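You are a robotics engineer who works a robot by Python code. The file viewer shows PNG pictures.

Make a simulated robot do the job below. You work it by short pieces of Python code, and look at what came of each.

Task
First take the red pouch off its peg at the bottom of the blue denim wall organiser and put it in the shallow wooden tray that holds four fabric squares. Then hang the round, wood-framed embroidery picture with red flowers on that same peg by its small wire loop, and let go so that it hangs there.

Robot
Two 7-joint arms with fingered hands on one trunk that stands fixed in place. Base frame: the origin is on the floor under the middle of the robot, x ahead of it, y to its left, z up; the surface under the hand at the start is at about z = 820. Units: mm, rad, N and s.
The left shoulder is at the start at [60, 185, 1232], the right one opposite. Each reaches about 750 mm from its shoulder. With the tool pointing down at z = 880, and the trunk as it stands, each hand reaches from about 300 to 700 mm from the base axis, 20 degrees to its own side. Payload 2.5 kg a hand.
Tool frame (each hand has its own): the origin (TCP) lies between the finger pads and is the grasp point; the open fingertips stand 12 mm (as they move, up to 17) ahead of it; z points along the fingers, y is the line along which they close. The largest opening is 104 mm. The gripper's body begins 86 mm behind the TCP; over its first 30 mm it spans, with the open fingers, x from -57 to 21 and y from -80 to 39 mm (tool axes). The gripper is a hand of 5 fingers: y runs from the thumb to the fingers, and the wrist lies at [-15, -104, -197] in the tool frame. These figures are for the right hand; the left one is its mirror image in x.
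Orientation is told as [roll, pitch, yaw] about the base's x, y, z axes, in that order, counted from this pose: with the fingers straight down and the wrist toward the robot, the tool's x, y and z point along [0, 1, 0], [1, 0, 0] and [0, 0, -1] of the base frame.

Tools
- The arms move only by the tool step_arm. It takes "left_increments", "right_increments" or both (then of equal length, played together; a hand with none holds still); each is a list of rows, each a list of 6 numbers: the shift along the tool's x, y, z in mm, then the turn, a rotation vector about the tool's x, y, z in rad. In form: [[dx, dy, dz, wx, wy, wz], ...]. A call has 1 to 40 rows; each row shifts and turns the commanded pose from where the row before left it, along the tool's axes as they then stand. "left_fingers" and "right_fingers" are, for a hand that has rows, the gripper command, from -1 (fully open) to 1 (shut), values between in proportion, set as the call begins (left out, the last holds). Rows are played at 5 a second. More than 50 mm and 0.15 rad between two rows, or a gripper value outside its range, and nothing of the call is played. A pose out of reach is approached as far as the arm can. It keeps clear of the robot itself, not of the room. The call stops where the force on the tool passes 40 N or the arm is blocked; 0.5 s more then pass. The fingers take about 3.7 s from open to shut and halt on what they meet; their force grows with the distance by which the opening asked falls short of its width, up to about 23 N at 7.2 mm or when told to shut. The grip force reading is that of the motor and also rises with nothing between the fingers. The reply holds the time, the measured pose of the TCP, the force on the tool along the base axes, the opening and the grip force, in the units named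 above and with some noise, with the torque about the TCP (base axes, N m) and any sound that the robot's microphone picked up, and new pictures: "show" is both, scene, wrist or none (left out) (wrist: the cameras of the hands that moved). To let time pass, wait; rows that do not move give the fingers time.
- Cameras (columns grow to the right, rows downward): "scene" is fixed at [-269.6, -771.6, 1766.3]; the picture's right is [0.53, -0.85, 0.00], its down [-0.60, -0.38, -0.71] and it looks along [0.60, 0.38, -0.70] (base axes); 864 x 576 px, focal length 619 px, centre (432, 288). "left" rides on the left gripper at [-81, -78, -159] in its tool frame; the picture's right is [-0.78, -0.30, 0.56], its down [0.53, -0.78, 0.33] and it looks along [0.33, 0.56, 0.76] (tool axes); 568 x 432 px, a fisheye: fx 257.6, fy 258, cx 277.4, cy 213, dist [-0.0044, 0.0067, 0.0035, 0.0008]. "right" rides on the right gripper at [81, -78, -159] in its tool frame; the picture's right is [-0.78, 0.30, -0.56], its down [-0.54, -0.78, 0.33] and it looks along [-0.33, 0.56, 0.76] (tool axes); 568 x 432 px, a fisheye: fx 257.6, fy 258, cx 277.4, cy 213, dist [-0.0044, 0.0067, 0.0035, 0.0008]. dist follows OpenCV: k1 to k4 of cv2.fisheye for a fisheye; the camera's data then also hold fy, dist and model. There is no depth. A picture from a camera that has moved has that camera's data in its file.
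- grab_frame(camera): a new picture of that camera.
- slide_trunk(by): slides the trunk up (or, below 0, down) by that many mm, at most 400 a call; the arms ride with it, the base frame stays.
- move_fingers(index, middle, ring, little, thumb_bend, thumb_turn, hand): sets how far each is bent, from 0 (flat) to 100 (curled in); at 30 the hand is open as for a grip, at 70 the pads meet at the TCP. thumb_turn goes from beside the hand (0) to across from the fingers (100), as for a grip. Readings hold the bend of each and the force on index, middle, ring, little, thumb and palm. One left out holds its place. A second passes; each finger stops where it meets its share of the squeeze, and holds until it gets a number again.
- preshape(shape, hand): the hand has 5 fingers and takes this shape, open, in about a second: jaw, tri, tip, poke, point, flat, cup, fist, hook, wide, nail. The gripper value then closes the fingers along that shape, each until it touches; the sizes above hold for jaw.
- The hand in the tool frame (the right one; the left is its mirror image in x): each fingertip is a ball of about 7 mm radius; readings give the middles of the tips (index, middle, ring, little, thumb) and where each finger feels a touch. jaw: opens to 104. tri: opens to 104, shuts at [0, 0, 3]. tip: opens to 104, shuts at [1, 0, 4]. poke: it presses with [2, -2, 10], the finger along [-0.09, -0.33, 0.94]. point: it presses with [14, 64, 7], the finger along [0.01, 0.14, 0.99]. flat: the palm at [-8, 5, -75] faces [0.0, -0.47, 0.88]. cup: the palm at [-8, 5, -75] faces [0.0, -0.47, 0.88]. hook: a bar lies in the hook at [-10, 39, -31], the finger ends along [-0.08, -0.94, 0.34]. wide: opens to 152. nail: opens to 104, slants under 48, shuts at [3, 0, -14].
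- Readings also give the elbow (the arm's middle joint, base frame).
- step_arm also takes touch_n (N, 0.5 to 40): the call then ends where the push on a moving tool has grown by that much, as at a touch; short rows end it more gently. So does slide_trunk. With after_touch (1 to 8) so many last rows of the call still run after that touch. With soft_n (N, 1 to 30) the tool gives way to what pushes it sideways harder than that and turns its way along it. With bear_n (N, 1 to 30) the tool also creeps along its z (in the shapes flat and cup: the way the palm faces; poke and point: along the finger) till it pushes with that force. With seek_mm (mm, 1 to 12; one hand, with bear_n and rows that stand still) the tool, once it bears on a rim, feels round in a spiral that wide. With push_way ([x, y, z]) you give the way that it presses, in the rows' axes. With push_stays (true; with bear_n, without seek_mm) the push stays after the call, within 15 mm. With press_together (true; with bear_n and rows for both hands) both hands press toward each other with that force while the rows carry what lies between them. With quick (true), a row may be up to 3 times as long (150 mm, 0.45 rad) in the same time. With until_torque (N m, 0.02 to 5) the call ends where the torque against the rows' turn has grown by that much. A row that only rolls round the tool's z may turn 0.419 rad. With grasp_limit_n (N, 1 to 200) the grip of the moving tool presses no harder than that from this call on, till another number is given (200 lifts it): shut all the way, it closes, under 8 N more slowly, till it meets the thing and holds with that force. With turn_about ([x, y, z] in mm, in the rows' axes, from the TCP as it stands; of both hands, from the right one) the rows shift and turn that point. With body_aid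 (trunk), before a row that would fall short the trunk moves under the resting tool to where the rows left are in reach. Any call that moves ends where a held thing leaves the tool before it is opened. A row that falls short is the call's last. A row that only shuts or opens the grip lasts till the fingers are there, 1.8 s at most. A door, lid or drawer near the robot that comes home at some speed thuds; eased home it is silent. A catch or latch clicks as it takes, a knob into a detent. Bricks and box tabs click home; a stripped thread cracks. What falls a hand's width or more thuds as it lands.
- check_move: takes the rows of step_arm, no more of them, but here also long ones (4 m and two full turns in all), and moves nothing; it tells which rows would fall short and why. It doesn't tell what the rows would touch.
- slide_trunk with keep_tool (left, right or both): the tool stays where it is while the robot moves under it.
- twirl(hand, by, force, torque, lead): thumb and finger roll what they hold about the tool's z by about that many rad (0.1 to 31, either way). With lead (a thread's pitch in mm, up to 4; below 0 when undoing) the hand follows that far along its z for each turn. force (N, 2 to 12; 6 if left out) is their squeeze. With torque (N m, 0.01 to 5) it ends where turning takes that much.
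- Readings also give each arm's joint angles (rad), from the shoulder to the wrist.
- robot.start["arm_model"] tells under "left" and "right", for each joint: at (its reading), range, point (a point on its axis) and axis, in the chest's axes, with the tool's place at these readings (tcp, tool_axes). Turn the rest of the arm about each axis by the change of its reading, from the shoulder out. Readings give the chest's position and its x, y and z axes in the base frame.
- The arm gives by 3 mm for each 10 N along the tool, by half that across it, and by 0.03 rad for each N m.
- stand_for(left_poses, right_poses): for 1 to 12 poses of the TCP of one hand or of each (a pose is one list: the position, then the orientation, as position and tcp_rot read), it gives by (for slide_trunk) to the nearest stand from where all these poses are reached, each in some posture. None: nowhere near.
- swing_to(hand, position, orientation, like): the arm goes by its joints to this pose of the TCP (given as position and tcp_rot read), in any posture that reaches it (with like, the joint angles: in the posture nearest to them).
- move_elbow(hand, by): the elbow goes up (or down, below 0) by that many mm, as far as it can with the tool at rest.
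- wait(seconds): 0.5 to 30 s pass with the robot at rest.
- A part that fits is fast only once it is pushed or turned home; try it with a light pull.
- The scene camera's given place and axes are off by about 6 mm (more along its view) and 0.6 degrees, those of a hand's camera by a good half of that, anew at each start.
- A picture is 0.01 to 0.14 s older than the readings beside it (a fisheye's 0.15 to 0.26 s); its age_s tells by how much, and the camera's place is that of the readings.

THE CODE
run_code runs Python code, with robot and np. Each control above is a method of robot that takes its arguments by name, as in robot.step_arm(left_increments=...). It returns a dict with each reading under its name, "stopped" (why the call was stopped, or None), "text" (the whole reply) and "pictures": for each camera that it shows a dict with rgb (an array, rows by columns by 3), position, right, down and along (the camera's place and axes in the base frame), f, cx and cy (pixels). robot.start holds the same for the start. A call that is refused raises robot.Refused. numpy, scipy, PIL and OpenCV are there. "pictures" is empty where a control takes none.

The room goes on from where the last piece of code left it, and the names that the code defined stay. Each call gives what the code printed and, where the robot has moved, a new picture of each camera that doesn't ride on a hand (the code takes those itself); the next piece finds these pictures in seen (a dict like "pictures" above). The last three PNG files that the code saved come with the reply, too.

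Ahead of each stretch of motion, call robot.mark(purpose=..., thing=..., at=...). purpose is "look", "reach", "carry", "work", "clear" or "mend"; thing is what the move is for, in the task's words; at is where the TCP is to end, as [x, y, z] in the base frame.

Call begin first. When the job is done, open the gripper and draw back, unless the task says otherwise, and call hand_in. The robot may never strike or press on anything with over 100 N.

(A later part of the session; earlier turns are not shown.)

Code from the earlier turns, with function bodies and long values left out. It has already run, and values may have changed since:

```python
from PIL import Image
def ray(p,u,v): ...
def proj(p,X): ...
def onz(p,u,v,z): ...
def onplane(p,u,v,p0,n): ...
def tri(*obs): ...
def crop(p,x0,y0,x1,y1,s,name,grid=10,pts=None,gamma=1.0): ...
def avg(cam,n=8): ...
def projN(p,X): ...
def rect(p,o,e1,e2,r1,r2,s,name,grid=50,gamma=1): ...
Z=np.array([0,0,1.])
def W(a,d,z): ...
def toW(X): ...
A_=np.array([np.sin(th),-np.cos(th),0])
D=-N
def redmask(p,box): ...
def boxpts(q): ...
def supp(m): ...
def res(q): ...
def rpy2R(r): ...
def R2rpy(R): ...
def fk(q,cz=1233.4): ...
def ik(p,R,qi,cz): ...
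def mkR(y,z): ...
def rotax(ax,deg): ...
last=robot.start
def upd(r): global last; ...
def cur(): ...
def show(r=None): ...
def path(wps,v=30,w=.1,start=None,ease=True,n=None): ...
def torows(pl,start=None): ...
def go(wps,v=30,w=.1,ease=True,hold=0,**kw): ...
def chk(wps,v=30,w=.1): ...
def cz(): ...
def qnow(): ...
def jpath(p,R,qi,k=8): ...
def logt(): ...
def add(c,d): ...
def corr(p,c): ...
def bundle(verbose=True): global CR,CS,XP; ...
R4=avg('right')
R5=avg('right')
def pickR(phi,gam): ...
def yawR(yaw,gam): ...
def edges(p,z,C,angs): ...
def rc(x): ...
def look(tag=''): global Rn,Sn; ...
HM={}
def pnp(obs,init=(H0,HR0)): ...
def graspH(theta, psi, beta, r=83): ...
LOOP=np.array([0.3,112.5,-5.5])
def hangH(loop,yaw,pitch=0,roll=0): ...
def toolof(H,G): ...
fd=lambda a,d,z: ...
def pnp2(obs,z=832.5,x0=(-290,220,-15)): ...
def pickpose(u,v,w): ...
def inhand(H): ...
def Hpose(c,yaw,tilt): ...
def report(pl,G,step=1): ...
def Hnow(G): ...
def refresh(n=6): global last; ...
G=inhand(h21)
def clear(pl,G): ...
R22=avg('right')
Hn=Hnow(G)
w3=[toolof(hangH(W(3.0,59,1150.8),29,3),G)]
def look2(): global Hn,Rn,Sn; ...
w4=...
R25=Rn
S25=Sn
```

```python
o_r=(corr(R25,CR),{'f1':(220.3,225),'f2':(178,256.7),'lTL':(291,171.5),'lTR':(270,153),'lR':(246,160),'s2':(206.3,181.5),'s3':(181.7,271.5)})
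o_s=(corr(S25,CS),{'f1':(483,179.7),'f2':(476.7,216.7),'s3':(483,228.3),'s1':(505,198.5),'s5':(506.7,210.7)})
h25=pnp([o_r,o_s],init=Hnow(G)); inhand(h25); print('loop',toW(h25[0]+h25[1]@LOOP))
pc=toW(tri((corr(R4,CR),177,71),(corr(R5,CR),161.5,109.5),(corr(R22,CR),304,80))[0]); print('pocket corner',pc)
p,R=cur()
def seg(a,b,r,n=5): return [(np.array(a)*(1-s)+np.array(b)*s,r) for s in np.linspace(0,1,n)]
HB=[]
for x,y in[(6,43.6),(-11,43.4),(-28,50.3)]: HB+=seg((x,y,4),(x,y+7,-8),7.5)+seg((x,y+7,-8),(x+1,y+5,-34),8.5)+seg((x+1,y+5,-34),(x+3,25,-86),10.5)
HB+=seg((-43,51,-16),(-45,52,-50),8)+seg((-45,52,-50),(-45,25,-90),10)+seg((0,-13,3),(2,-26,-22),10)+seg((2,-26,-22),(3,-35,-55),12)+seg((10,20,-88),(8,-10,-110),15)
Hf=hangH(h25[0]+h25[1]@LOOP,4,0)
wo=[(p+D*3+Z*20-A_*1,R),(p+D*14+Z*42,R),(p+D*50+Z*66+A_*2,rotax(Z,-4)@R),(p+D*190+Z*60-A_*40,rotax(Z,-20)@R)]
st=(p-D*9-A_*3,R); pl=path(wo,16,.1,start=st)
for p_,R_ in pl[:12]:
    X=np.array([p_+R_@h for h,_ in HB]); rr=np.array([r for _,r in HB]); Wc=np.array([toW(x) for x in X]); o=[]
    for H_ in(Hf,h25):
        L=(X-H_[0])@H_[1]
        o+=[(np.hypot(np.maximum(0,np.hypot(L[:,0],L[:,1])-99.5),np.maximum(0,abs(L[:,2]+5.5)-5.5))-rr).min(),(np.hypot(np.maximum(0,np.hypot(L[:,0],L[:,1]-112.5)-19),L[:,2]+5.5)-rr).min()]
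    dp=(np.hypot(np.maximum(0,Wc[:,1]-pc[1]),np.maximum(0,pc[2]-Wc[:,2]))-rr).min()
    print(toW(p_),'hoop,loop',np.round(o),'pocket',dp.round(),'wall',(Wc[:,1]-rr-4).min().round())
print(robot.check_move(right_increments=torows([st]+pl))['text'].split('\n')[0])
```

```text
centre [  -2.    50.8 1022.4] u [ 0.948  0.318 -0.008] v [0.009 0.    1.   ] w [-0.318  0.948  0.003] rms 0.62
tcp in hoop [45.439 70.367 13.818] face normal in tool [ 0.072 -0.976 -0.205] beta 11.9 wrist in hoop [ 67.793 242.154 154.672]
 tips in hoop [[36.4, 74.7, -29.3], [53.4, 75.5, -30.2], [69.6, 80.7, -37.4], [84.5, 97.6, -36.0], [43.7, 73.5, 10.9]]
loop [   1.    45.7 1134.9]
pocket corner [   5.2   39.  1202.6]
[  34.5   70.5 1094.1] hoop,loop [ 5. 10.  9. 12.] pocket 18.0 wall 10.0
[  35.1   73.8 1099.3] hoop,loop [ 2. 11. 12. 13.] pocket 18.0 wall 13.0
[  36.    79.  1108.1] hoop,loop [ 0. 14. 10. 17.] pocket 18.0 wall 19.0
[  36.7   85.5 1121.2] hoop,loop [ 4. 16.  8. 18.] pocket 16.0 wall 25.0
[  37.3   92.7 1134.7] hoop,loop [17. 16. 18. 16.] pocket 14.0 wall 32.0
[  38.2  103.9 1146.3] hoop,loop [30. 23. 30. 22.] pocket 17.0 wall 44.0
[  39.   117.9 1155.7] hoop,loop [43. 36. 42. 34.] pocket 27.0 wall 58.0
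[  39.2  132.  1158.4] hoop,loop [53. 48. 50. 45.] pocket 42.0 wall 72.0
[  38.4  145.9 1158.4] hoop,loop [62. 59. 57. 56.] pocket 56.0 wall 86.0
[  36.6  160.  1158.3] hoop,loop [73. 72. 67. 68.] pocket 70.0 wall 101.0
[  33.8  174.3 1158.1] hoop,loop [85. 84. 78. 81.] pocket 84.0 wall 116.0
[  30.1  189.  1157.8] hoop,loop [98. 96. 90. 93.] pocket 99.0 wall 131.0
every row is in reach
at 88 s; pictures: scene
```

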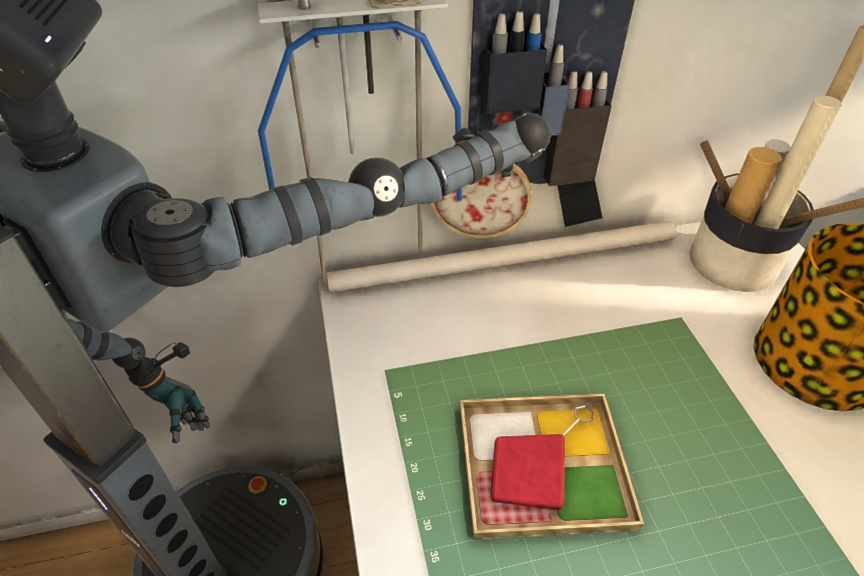

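```python
p0,R0c=cur()
robot.mark(purpose='work',thing='embroidery picture',at=[float(x) for x in p0-D*11-A_*4])
go([(p0-D*11-A_*4,R0c)],v=2.5)
robot.mark(purpose='clear',thing='embroidery picture',at=[float(x) for x in p0+D*190+Z*60-A_*40])
upd(robot.move_fingers(hand='right',thumb_bend=64)); show()
look2(); R26=Rn; S26=Sn
crop(corr(Rn,CR),90,120,340,330,4,'a.png',grid=20,gamma=.7)
```

```text
6 rows
t 89.5 stop None W [  32.7   68.8 1092.7] rot [-0.007, -0.205, 0.545] F [-1.1, -0.1, 0.0] M [0.01, 0.03, 0.03]
  gap 26.8 grip 0.1 bend [42.0, 42.0, 37.0, 36.0, 75.0, 100.0] ff [0.1, 0.1, 0.0, 0.0, 0.2, 0.0]
  tips [[5.9, 43.6, 4.6], [-11.2, 43.4, 4.0], [-27.9, 50.3, 0.4], [-43.0, 51.3, -16.4], [1.5, 3.6, -2.5]] q [1.452, 0.579, -0.478, 0.281, 1.264, -1.237, -1.056] elb [-236.2  286.7 1250. ] chest [2.6, -1.4, 1255.2]
   right joints allow a turn about the tool's z of [1.92, 0.0]
t 90.6 stop None W [  32.8   69.  1092.5] rot [-0.009, -0.204, 0.542] F [0.6, 0.1, -0.5] M [-0.03, 0.0, 0.01]
  gap 45.1 grip 0.1 bend [42.0, 42.0, 37.0, 36.0, 65.0, 100.0] ff [0.0, 0.1, 0.0, 0.0, 0.0, 0.0]
  tips [[5.9, 43.6, 4.6], [-11.2, 43.4, 4.0], [-27.9, 50.3, 0.4], [-43.0, 51.3, -16.4], [-0.7, -15.7, 3.5]] q [1.452, 0.579, -0.478, 0.281, 1.264, -1.237, -1.058] elb [-236.2  286.7 1250. ] chest [2.6, -1.3, 1255.2]
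   right_mean force [0.05, -0.26, -0.33]
loop [  -3.5   40.6 1139. ]
at 91 s; pictures: scene, b.png, c.png, a.png
```

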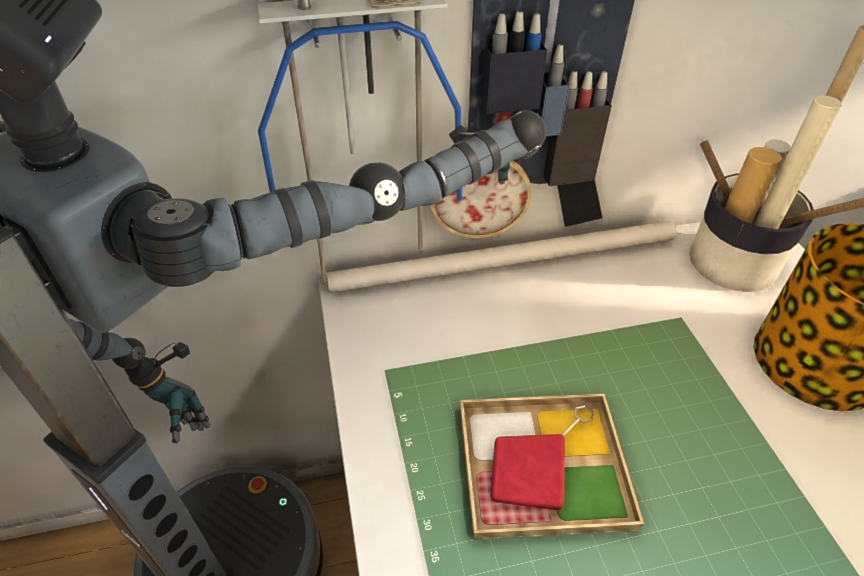

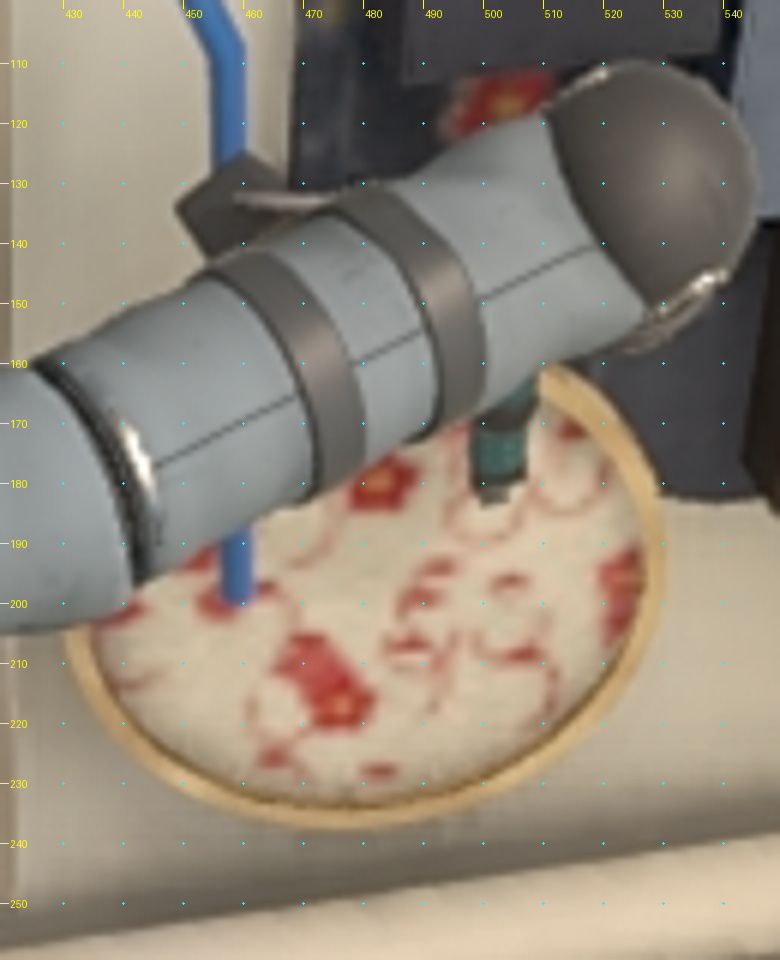

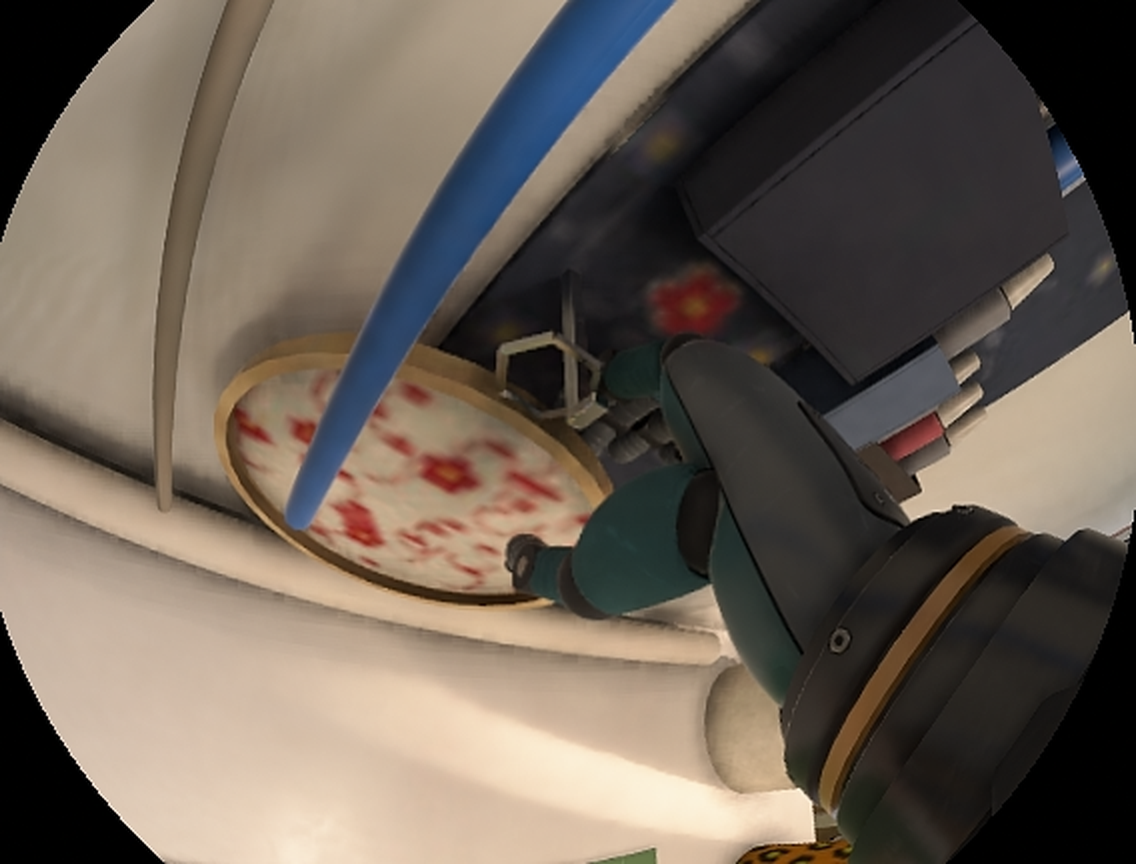

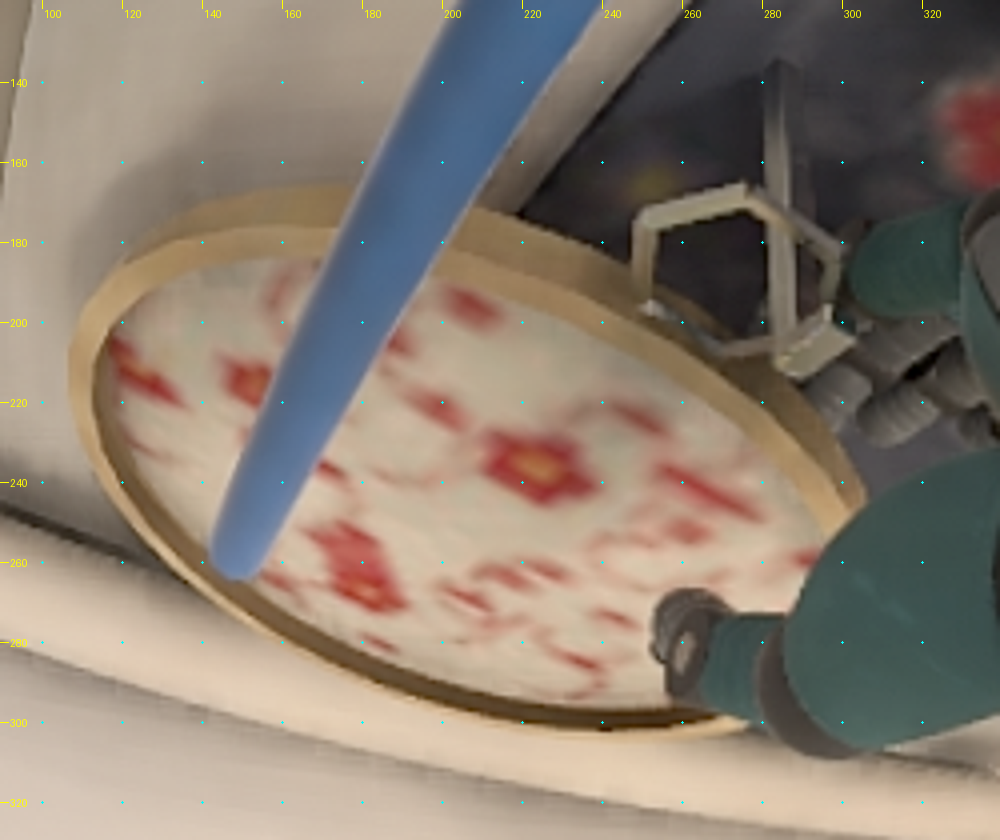

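```python
o_r=(corr(R26,CR),{'f1':(224,235.7),'f2':(181,267),'lTL':(298,183.5),'lTR':(275.5,167.5),'lR':(250.5,174),'s2':(208,196.3),'s3':(184.3,280.7)})
o_s=(corr(S26,CS),{'f1':(482.7,179.5),'f2':(476.3,217),'s3':(482.7,228),'s1':(504.5,196.5),'s5':(506,208.5)})
h26=pnp([o_r,o_s],init=h25); inhand(h26)
p,R=cur()
wo1=[(p+D*4+Z*24+A_*1,R),(p+D*20+Z*44+A_*3,R),(p+D*65+Z*66+A_*4,rotax(Z,-4)@R)]
wo2=[(p+D*210+Z*55-A_*70,rotax(Z,-22)@R)]
t=robot.check_move(right_increments=torows(path(wo1+wo2,16)))['text'].split('\n')[0]; print(t)
if t.startswith('every'):
    robot.mark(purpose='clear',thing='embroidery picture',at=[float(x) for x in wo2[0][0]])
    go(wo1,v=12)
    go(wo2,v=26,right_fingers=-1)
Rn=avg('right',4); Sn=avg('scene',6)
crop(corr(Sn,CS),420,100,550,260,6,'a.png',gamma=.8,grid=0)
Image.fromarray(Rn['rgb']).resize((1136,864),Image.LANCZOS).save('b.png')
```

```text
centre [  -1.4   52.5 1023.1] u [ 0.981  0.195 -0.004] v [ 0.006 -0.01   1.   ] w [-0.195  0.981  0.011] rms 0.53
tcp in hoop [36.469 69.466 10.279] face normal in tool [-0.049 -0.976 -0.212] beta 12.3 wrist in hoop [ 42.237 239.943 154.343]
 tips in hoop [[32.7, 74.2, -33.5], [49.7, 74.9, -32.4], [66.6, 80.1, -37.5], [81.4, 97.0, -34.2], [36.5, 62.7, 24.9]]
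every row is in reach
11 rows
t 93.1 stop None W [  35.8  133.4 1157.4] rot [-0.007, -0.211, 0.472] F [0.2, 0.7, 0.2] M [-0.04, -0.03, -0.04]
  gap 45.1 grip 0.0 bend [42.0, 42.0, 37.0, 36.0, 65.0, 100.0] ff [0.0, 0.0, 0.0, 0.0, 0.0, 0.0]
  tips [[5.9, 43.6, 4.6], [-11.2, 43.4, 4.0], [-27.9, 50.3, 0.4], [-43.0, 51.3, -16.4], [-0.7, -15.7, 3.5]] q [1.398, 0.791, -0.436, 0.651, 1.262, -1.412, -0.82] elb [-228.3  347.3 1240.2] chest [2.3, -1.7, 1255.2]
   right joints allow a turn about the tool's z of [2.094, 0.0]
8 rows
t 95.3 stop None W [ -37.3  279.7 1148.4] rot [-0.013, -0.205, 0.159] F [-0.4, -1.0, 0.0] M [0.01, -0.03, 0.0]
  gap 0.2 grip 0.1 bend [71.0, 93.0, 95.0, 96.0, 100.0, 100.0] ff [0.0, 0.0, 0.0, 0.0, 0.1, 0.0]
  tips [[1.6, 0.1, 2.5], [-8.4, -4.0, -46.4], [-25.3, -6.7, -55.1], [-37.1, -9.1, -61.5], [6.2, -3.2, -41.0]] q [0.506, 1.847, -0.529, 1.616, 2.077, -0.735, -0.377] elb [-327.6  548.5 1319.3] chest [2.7, -2.9, 1254.5]
   right joints allow a turn about the tool's z of [0.349, -1.222]
at 95 s; pictures: scene, a.png, b.png
```

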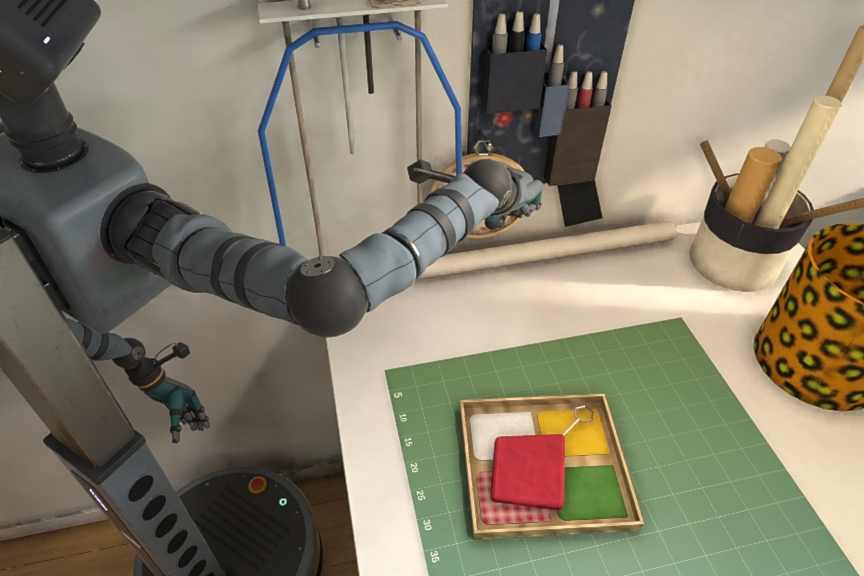

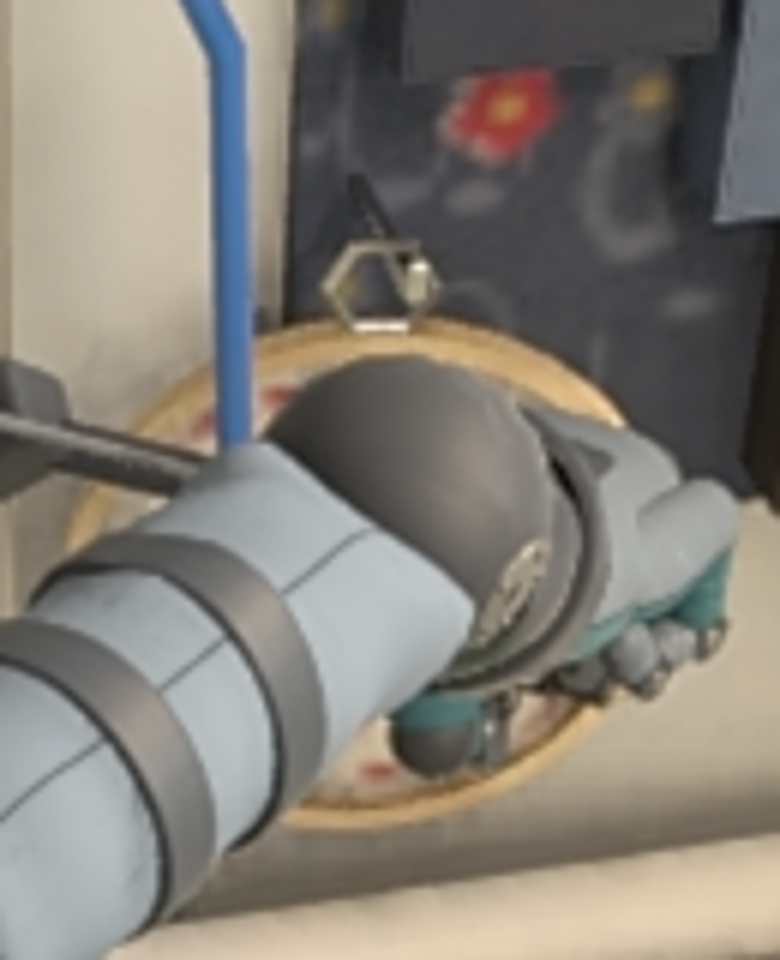

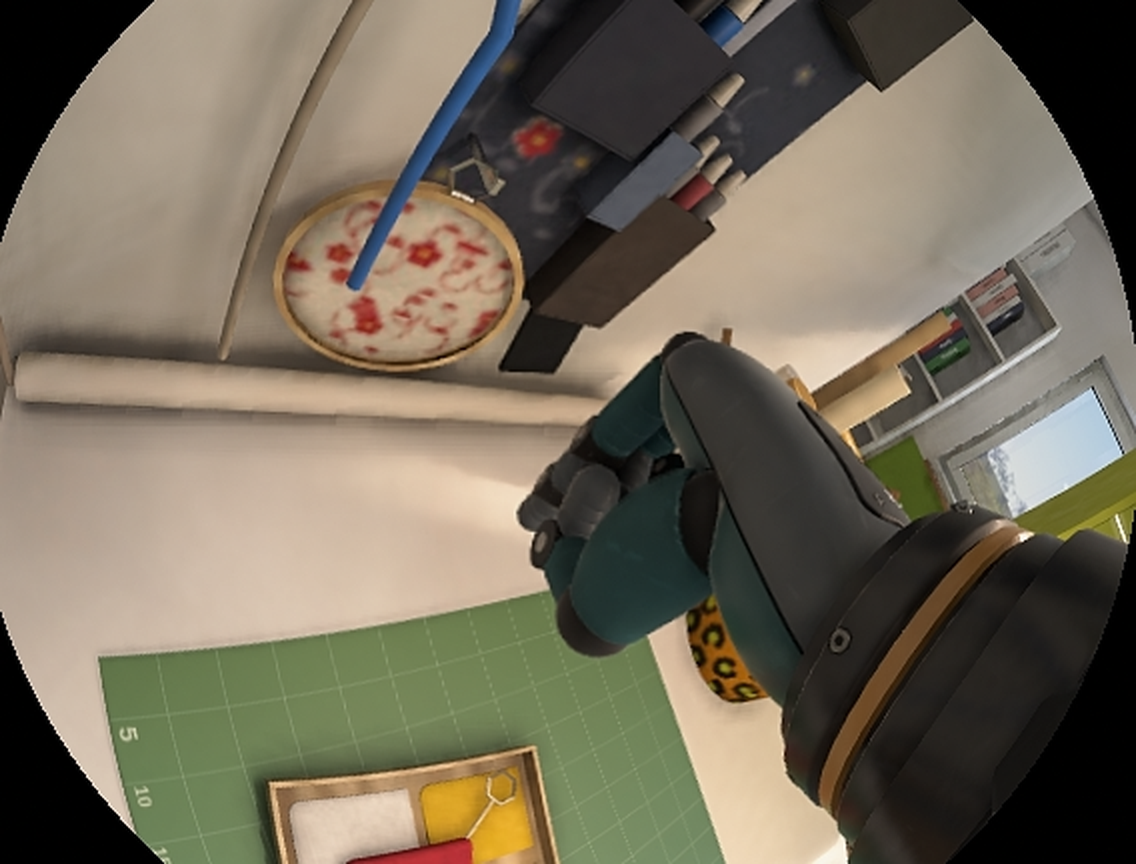

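```python
Ra=Rn
robot.mark(purpose='clear',thing='embroidery picture',at=[float(x) for x in cur()[0]])
upd(robot.preshape(shape='jaw',hand='right')); upd(robot.wait(seconds=2)); show()
Rn=avg('right',5); Sn=avg('scene',5)
print('change of hoop picture',np.abs(Rn['rgb'][70:195,130:270].astype(float)-Ra['rgb'][70:195,130:270]).mean())
crop(Rn,120,50,290,200,6,'a.png',gamma=.8,grid=0)
crop(Sn,440,380,660,550,4,'b.png',grid=0)
```

```text
t 98.3 stop None W [ -37.3  279.4 1148.3] rot [-0.015, -0.204, 0.16] F [0.3, 0.3, 0.7] M [-0.02, 0.05, -0.04]
  gap 103.8 grip 0.1 bend [30.0, 30.0, 30.0, 30.0, 30.0, 97.0] ff [0.0, 0.0, 0.0, 0.1, 0.1, 0.1]
  tips [[5.6, 58.3, 2.9], [-11.4, 58.7, 4.0], [-27.1, 58.5, 0.3], [-42.8, 56.2, -19.0], [0.4, -58.5, 2.6]] q [0.504, 1.845, -0.524, 1.614, 2.075, -0.738, -0.377] elb [-324.1  550.6 1322. ] chest [2.8, -2.8, 1254.5]
   right_mean force [-0.06, -0.09, -0.08]
change of hoop picture 12.613047619047618
at 98 s; pictures: scene, a.png, b.png
```

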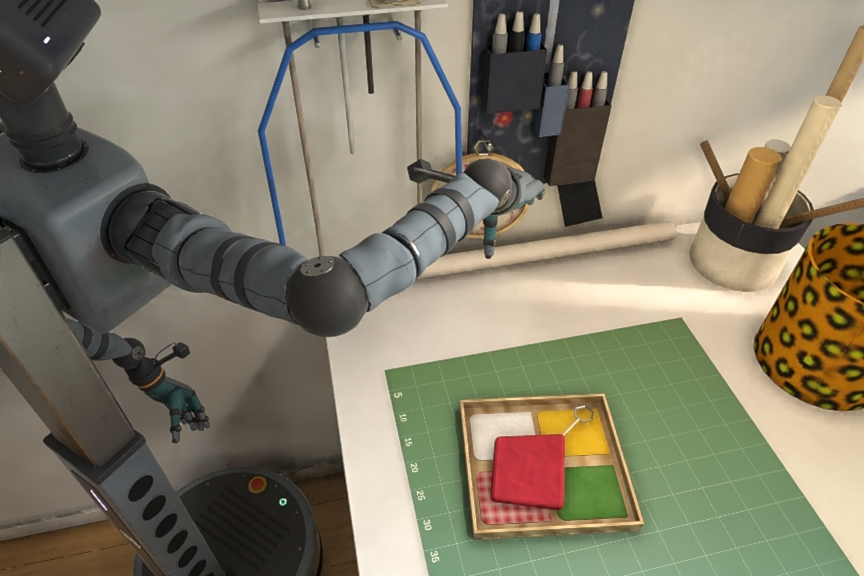

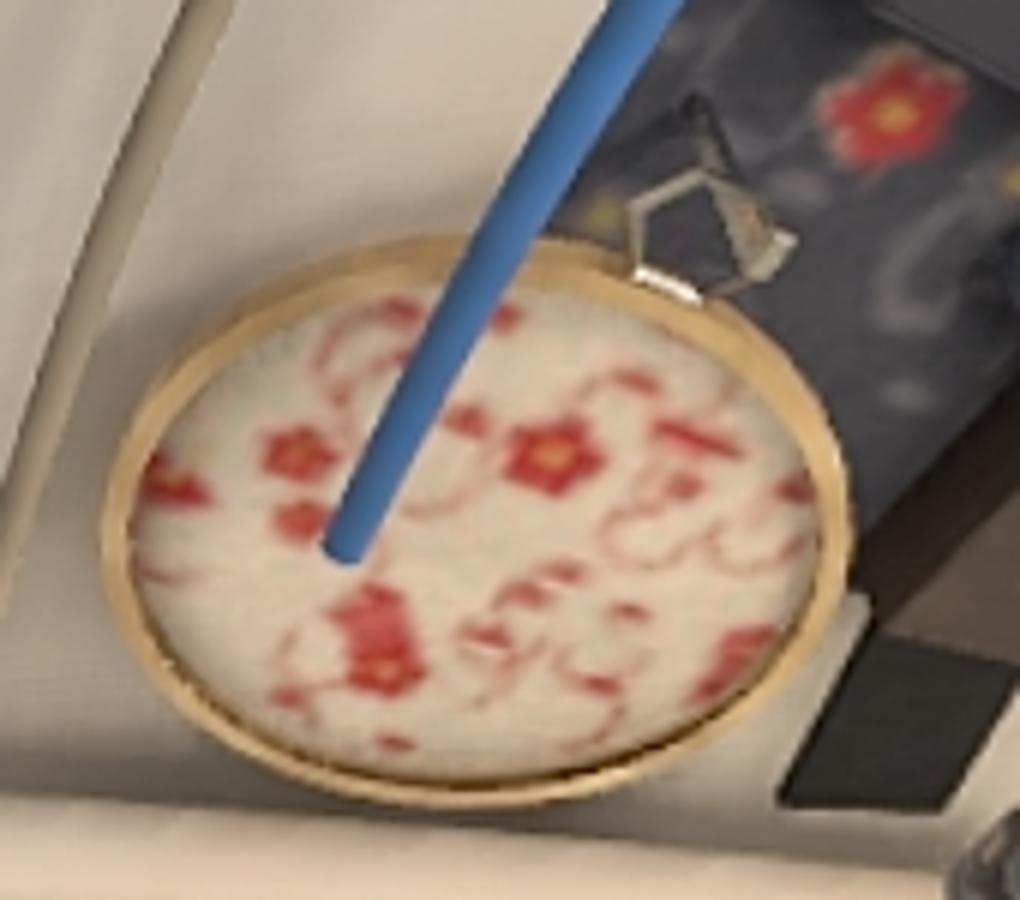

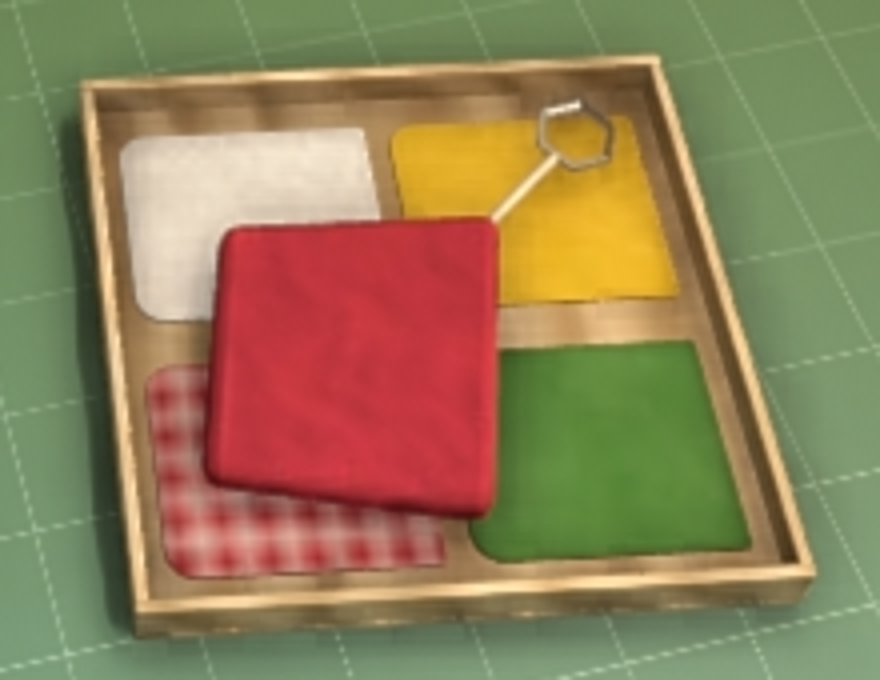

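```python
def edge():
    a=robot.grab_frame(camera='scene')['pictures']['scene']['rgb'].astype(float)
    w=np.clip(a[228:244,468:478,0]-a[228:244,468:478,2]-55,0,None).sum(1); y=228+(w@np.arange(16))/w.sum()
    w=np.clip(a[183:189,426:442,0]-a[183:189,426:442,2]-50,0,None).sum(0); x=426+(w@np.arange(16))/max(w.sum(),1)
    return round(x,1),round(y,1)
for k in range(3):
    o=[]
    for i in range(5): upd(robot.wait(seconds=0.5)); o.append(edge())
    o=np.array(o); print(last['clock'],o.tolist())
    if np.ptp(o,axis=0).max()<0.5: break
    upd(robot.wait(seconds=6))
```

```text
100.8 [[434.8, 235.3], [434.7, 235.3], [434.8, 235.3], [434.8, 235.4], [434.8, 235.3]]
at 101 s; pictures: scene
```

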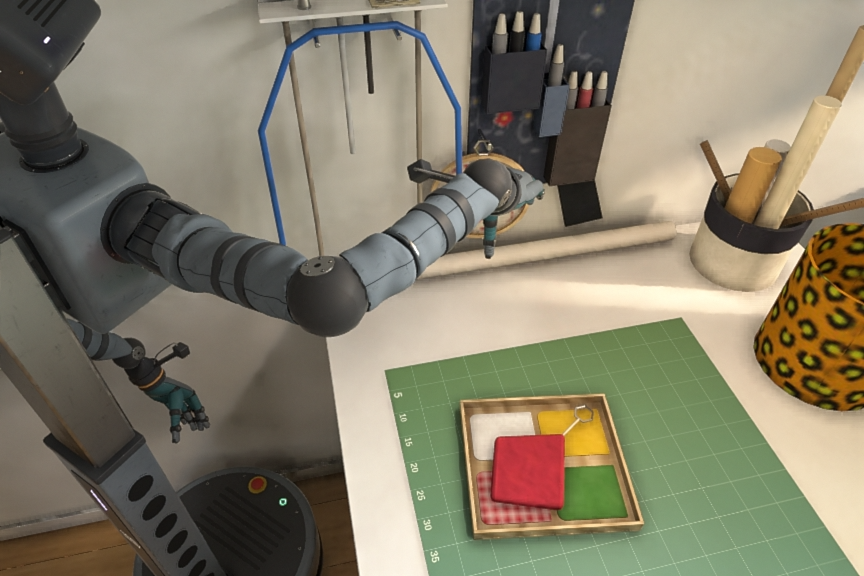

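Request:
hand_in()

```text
Handed in.
```

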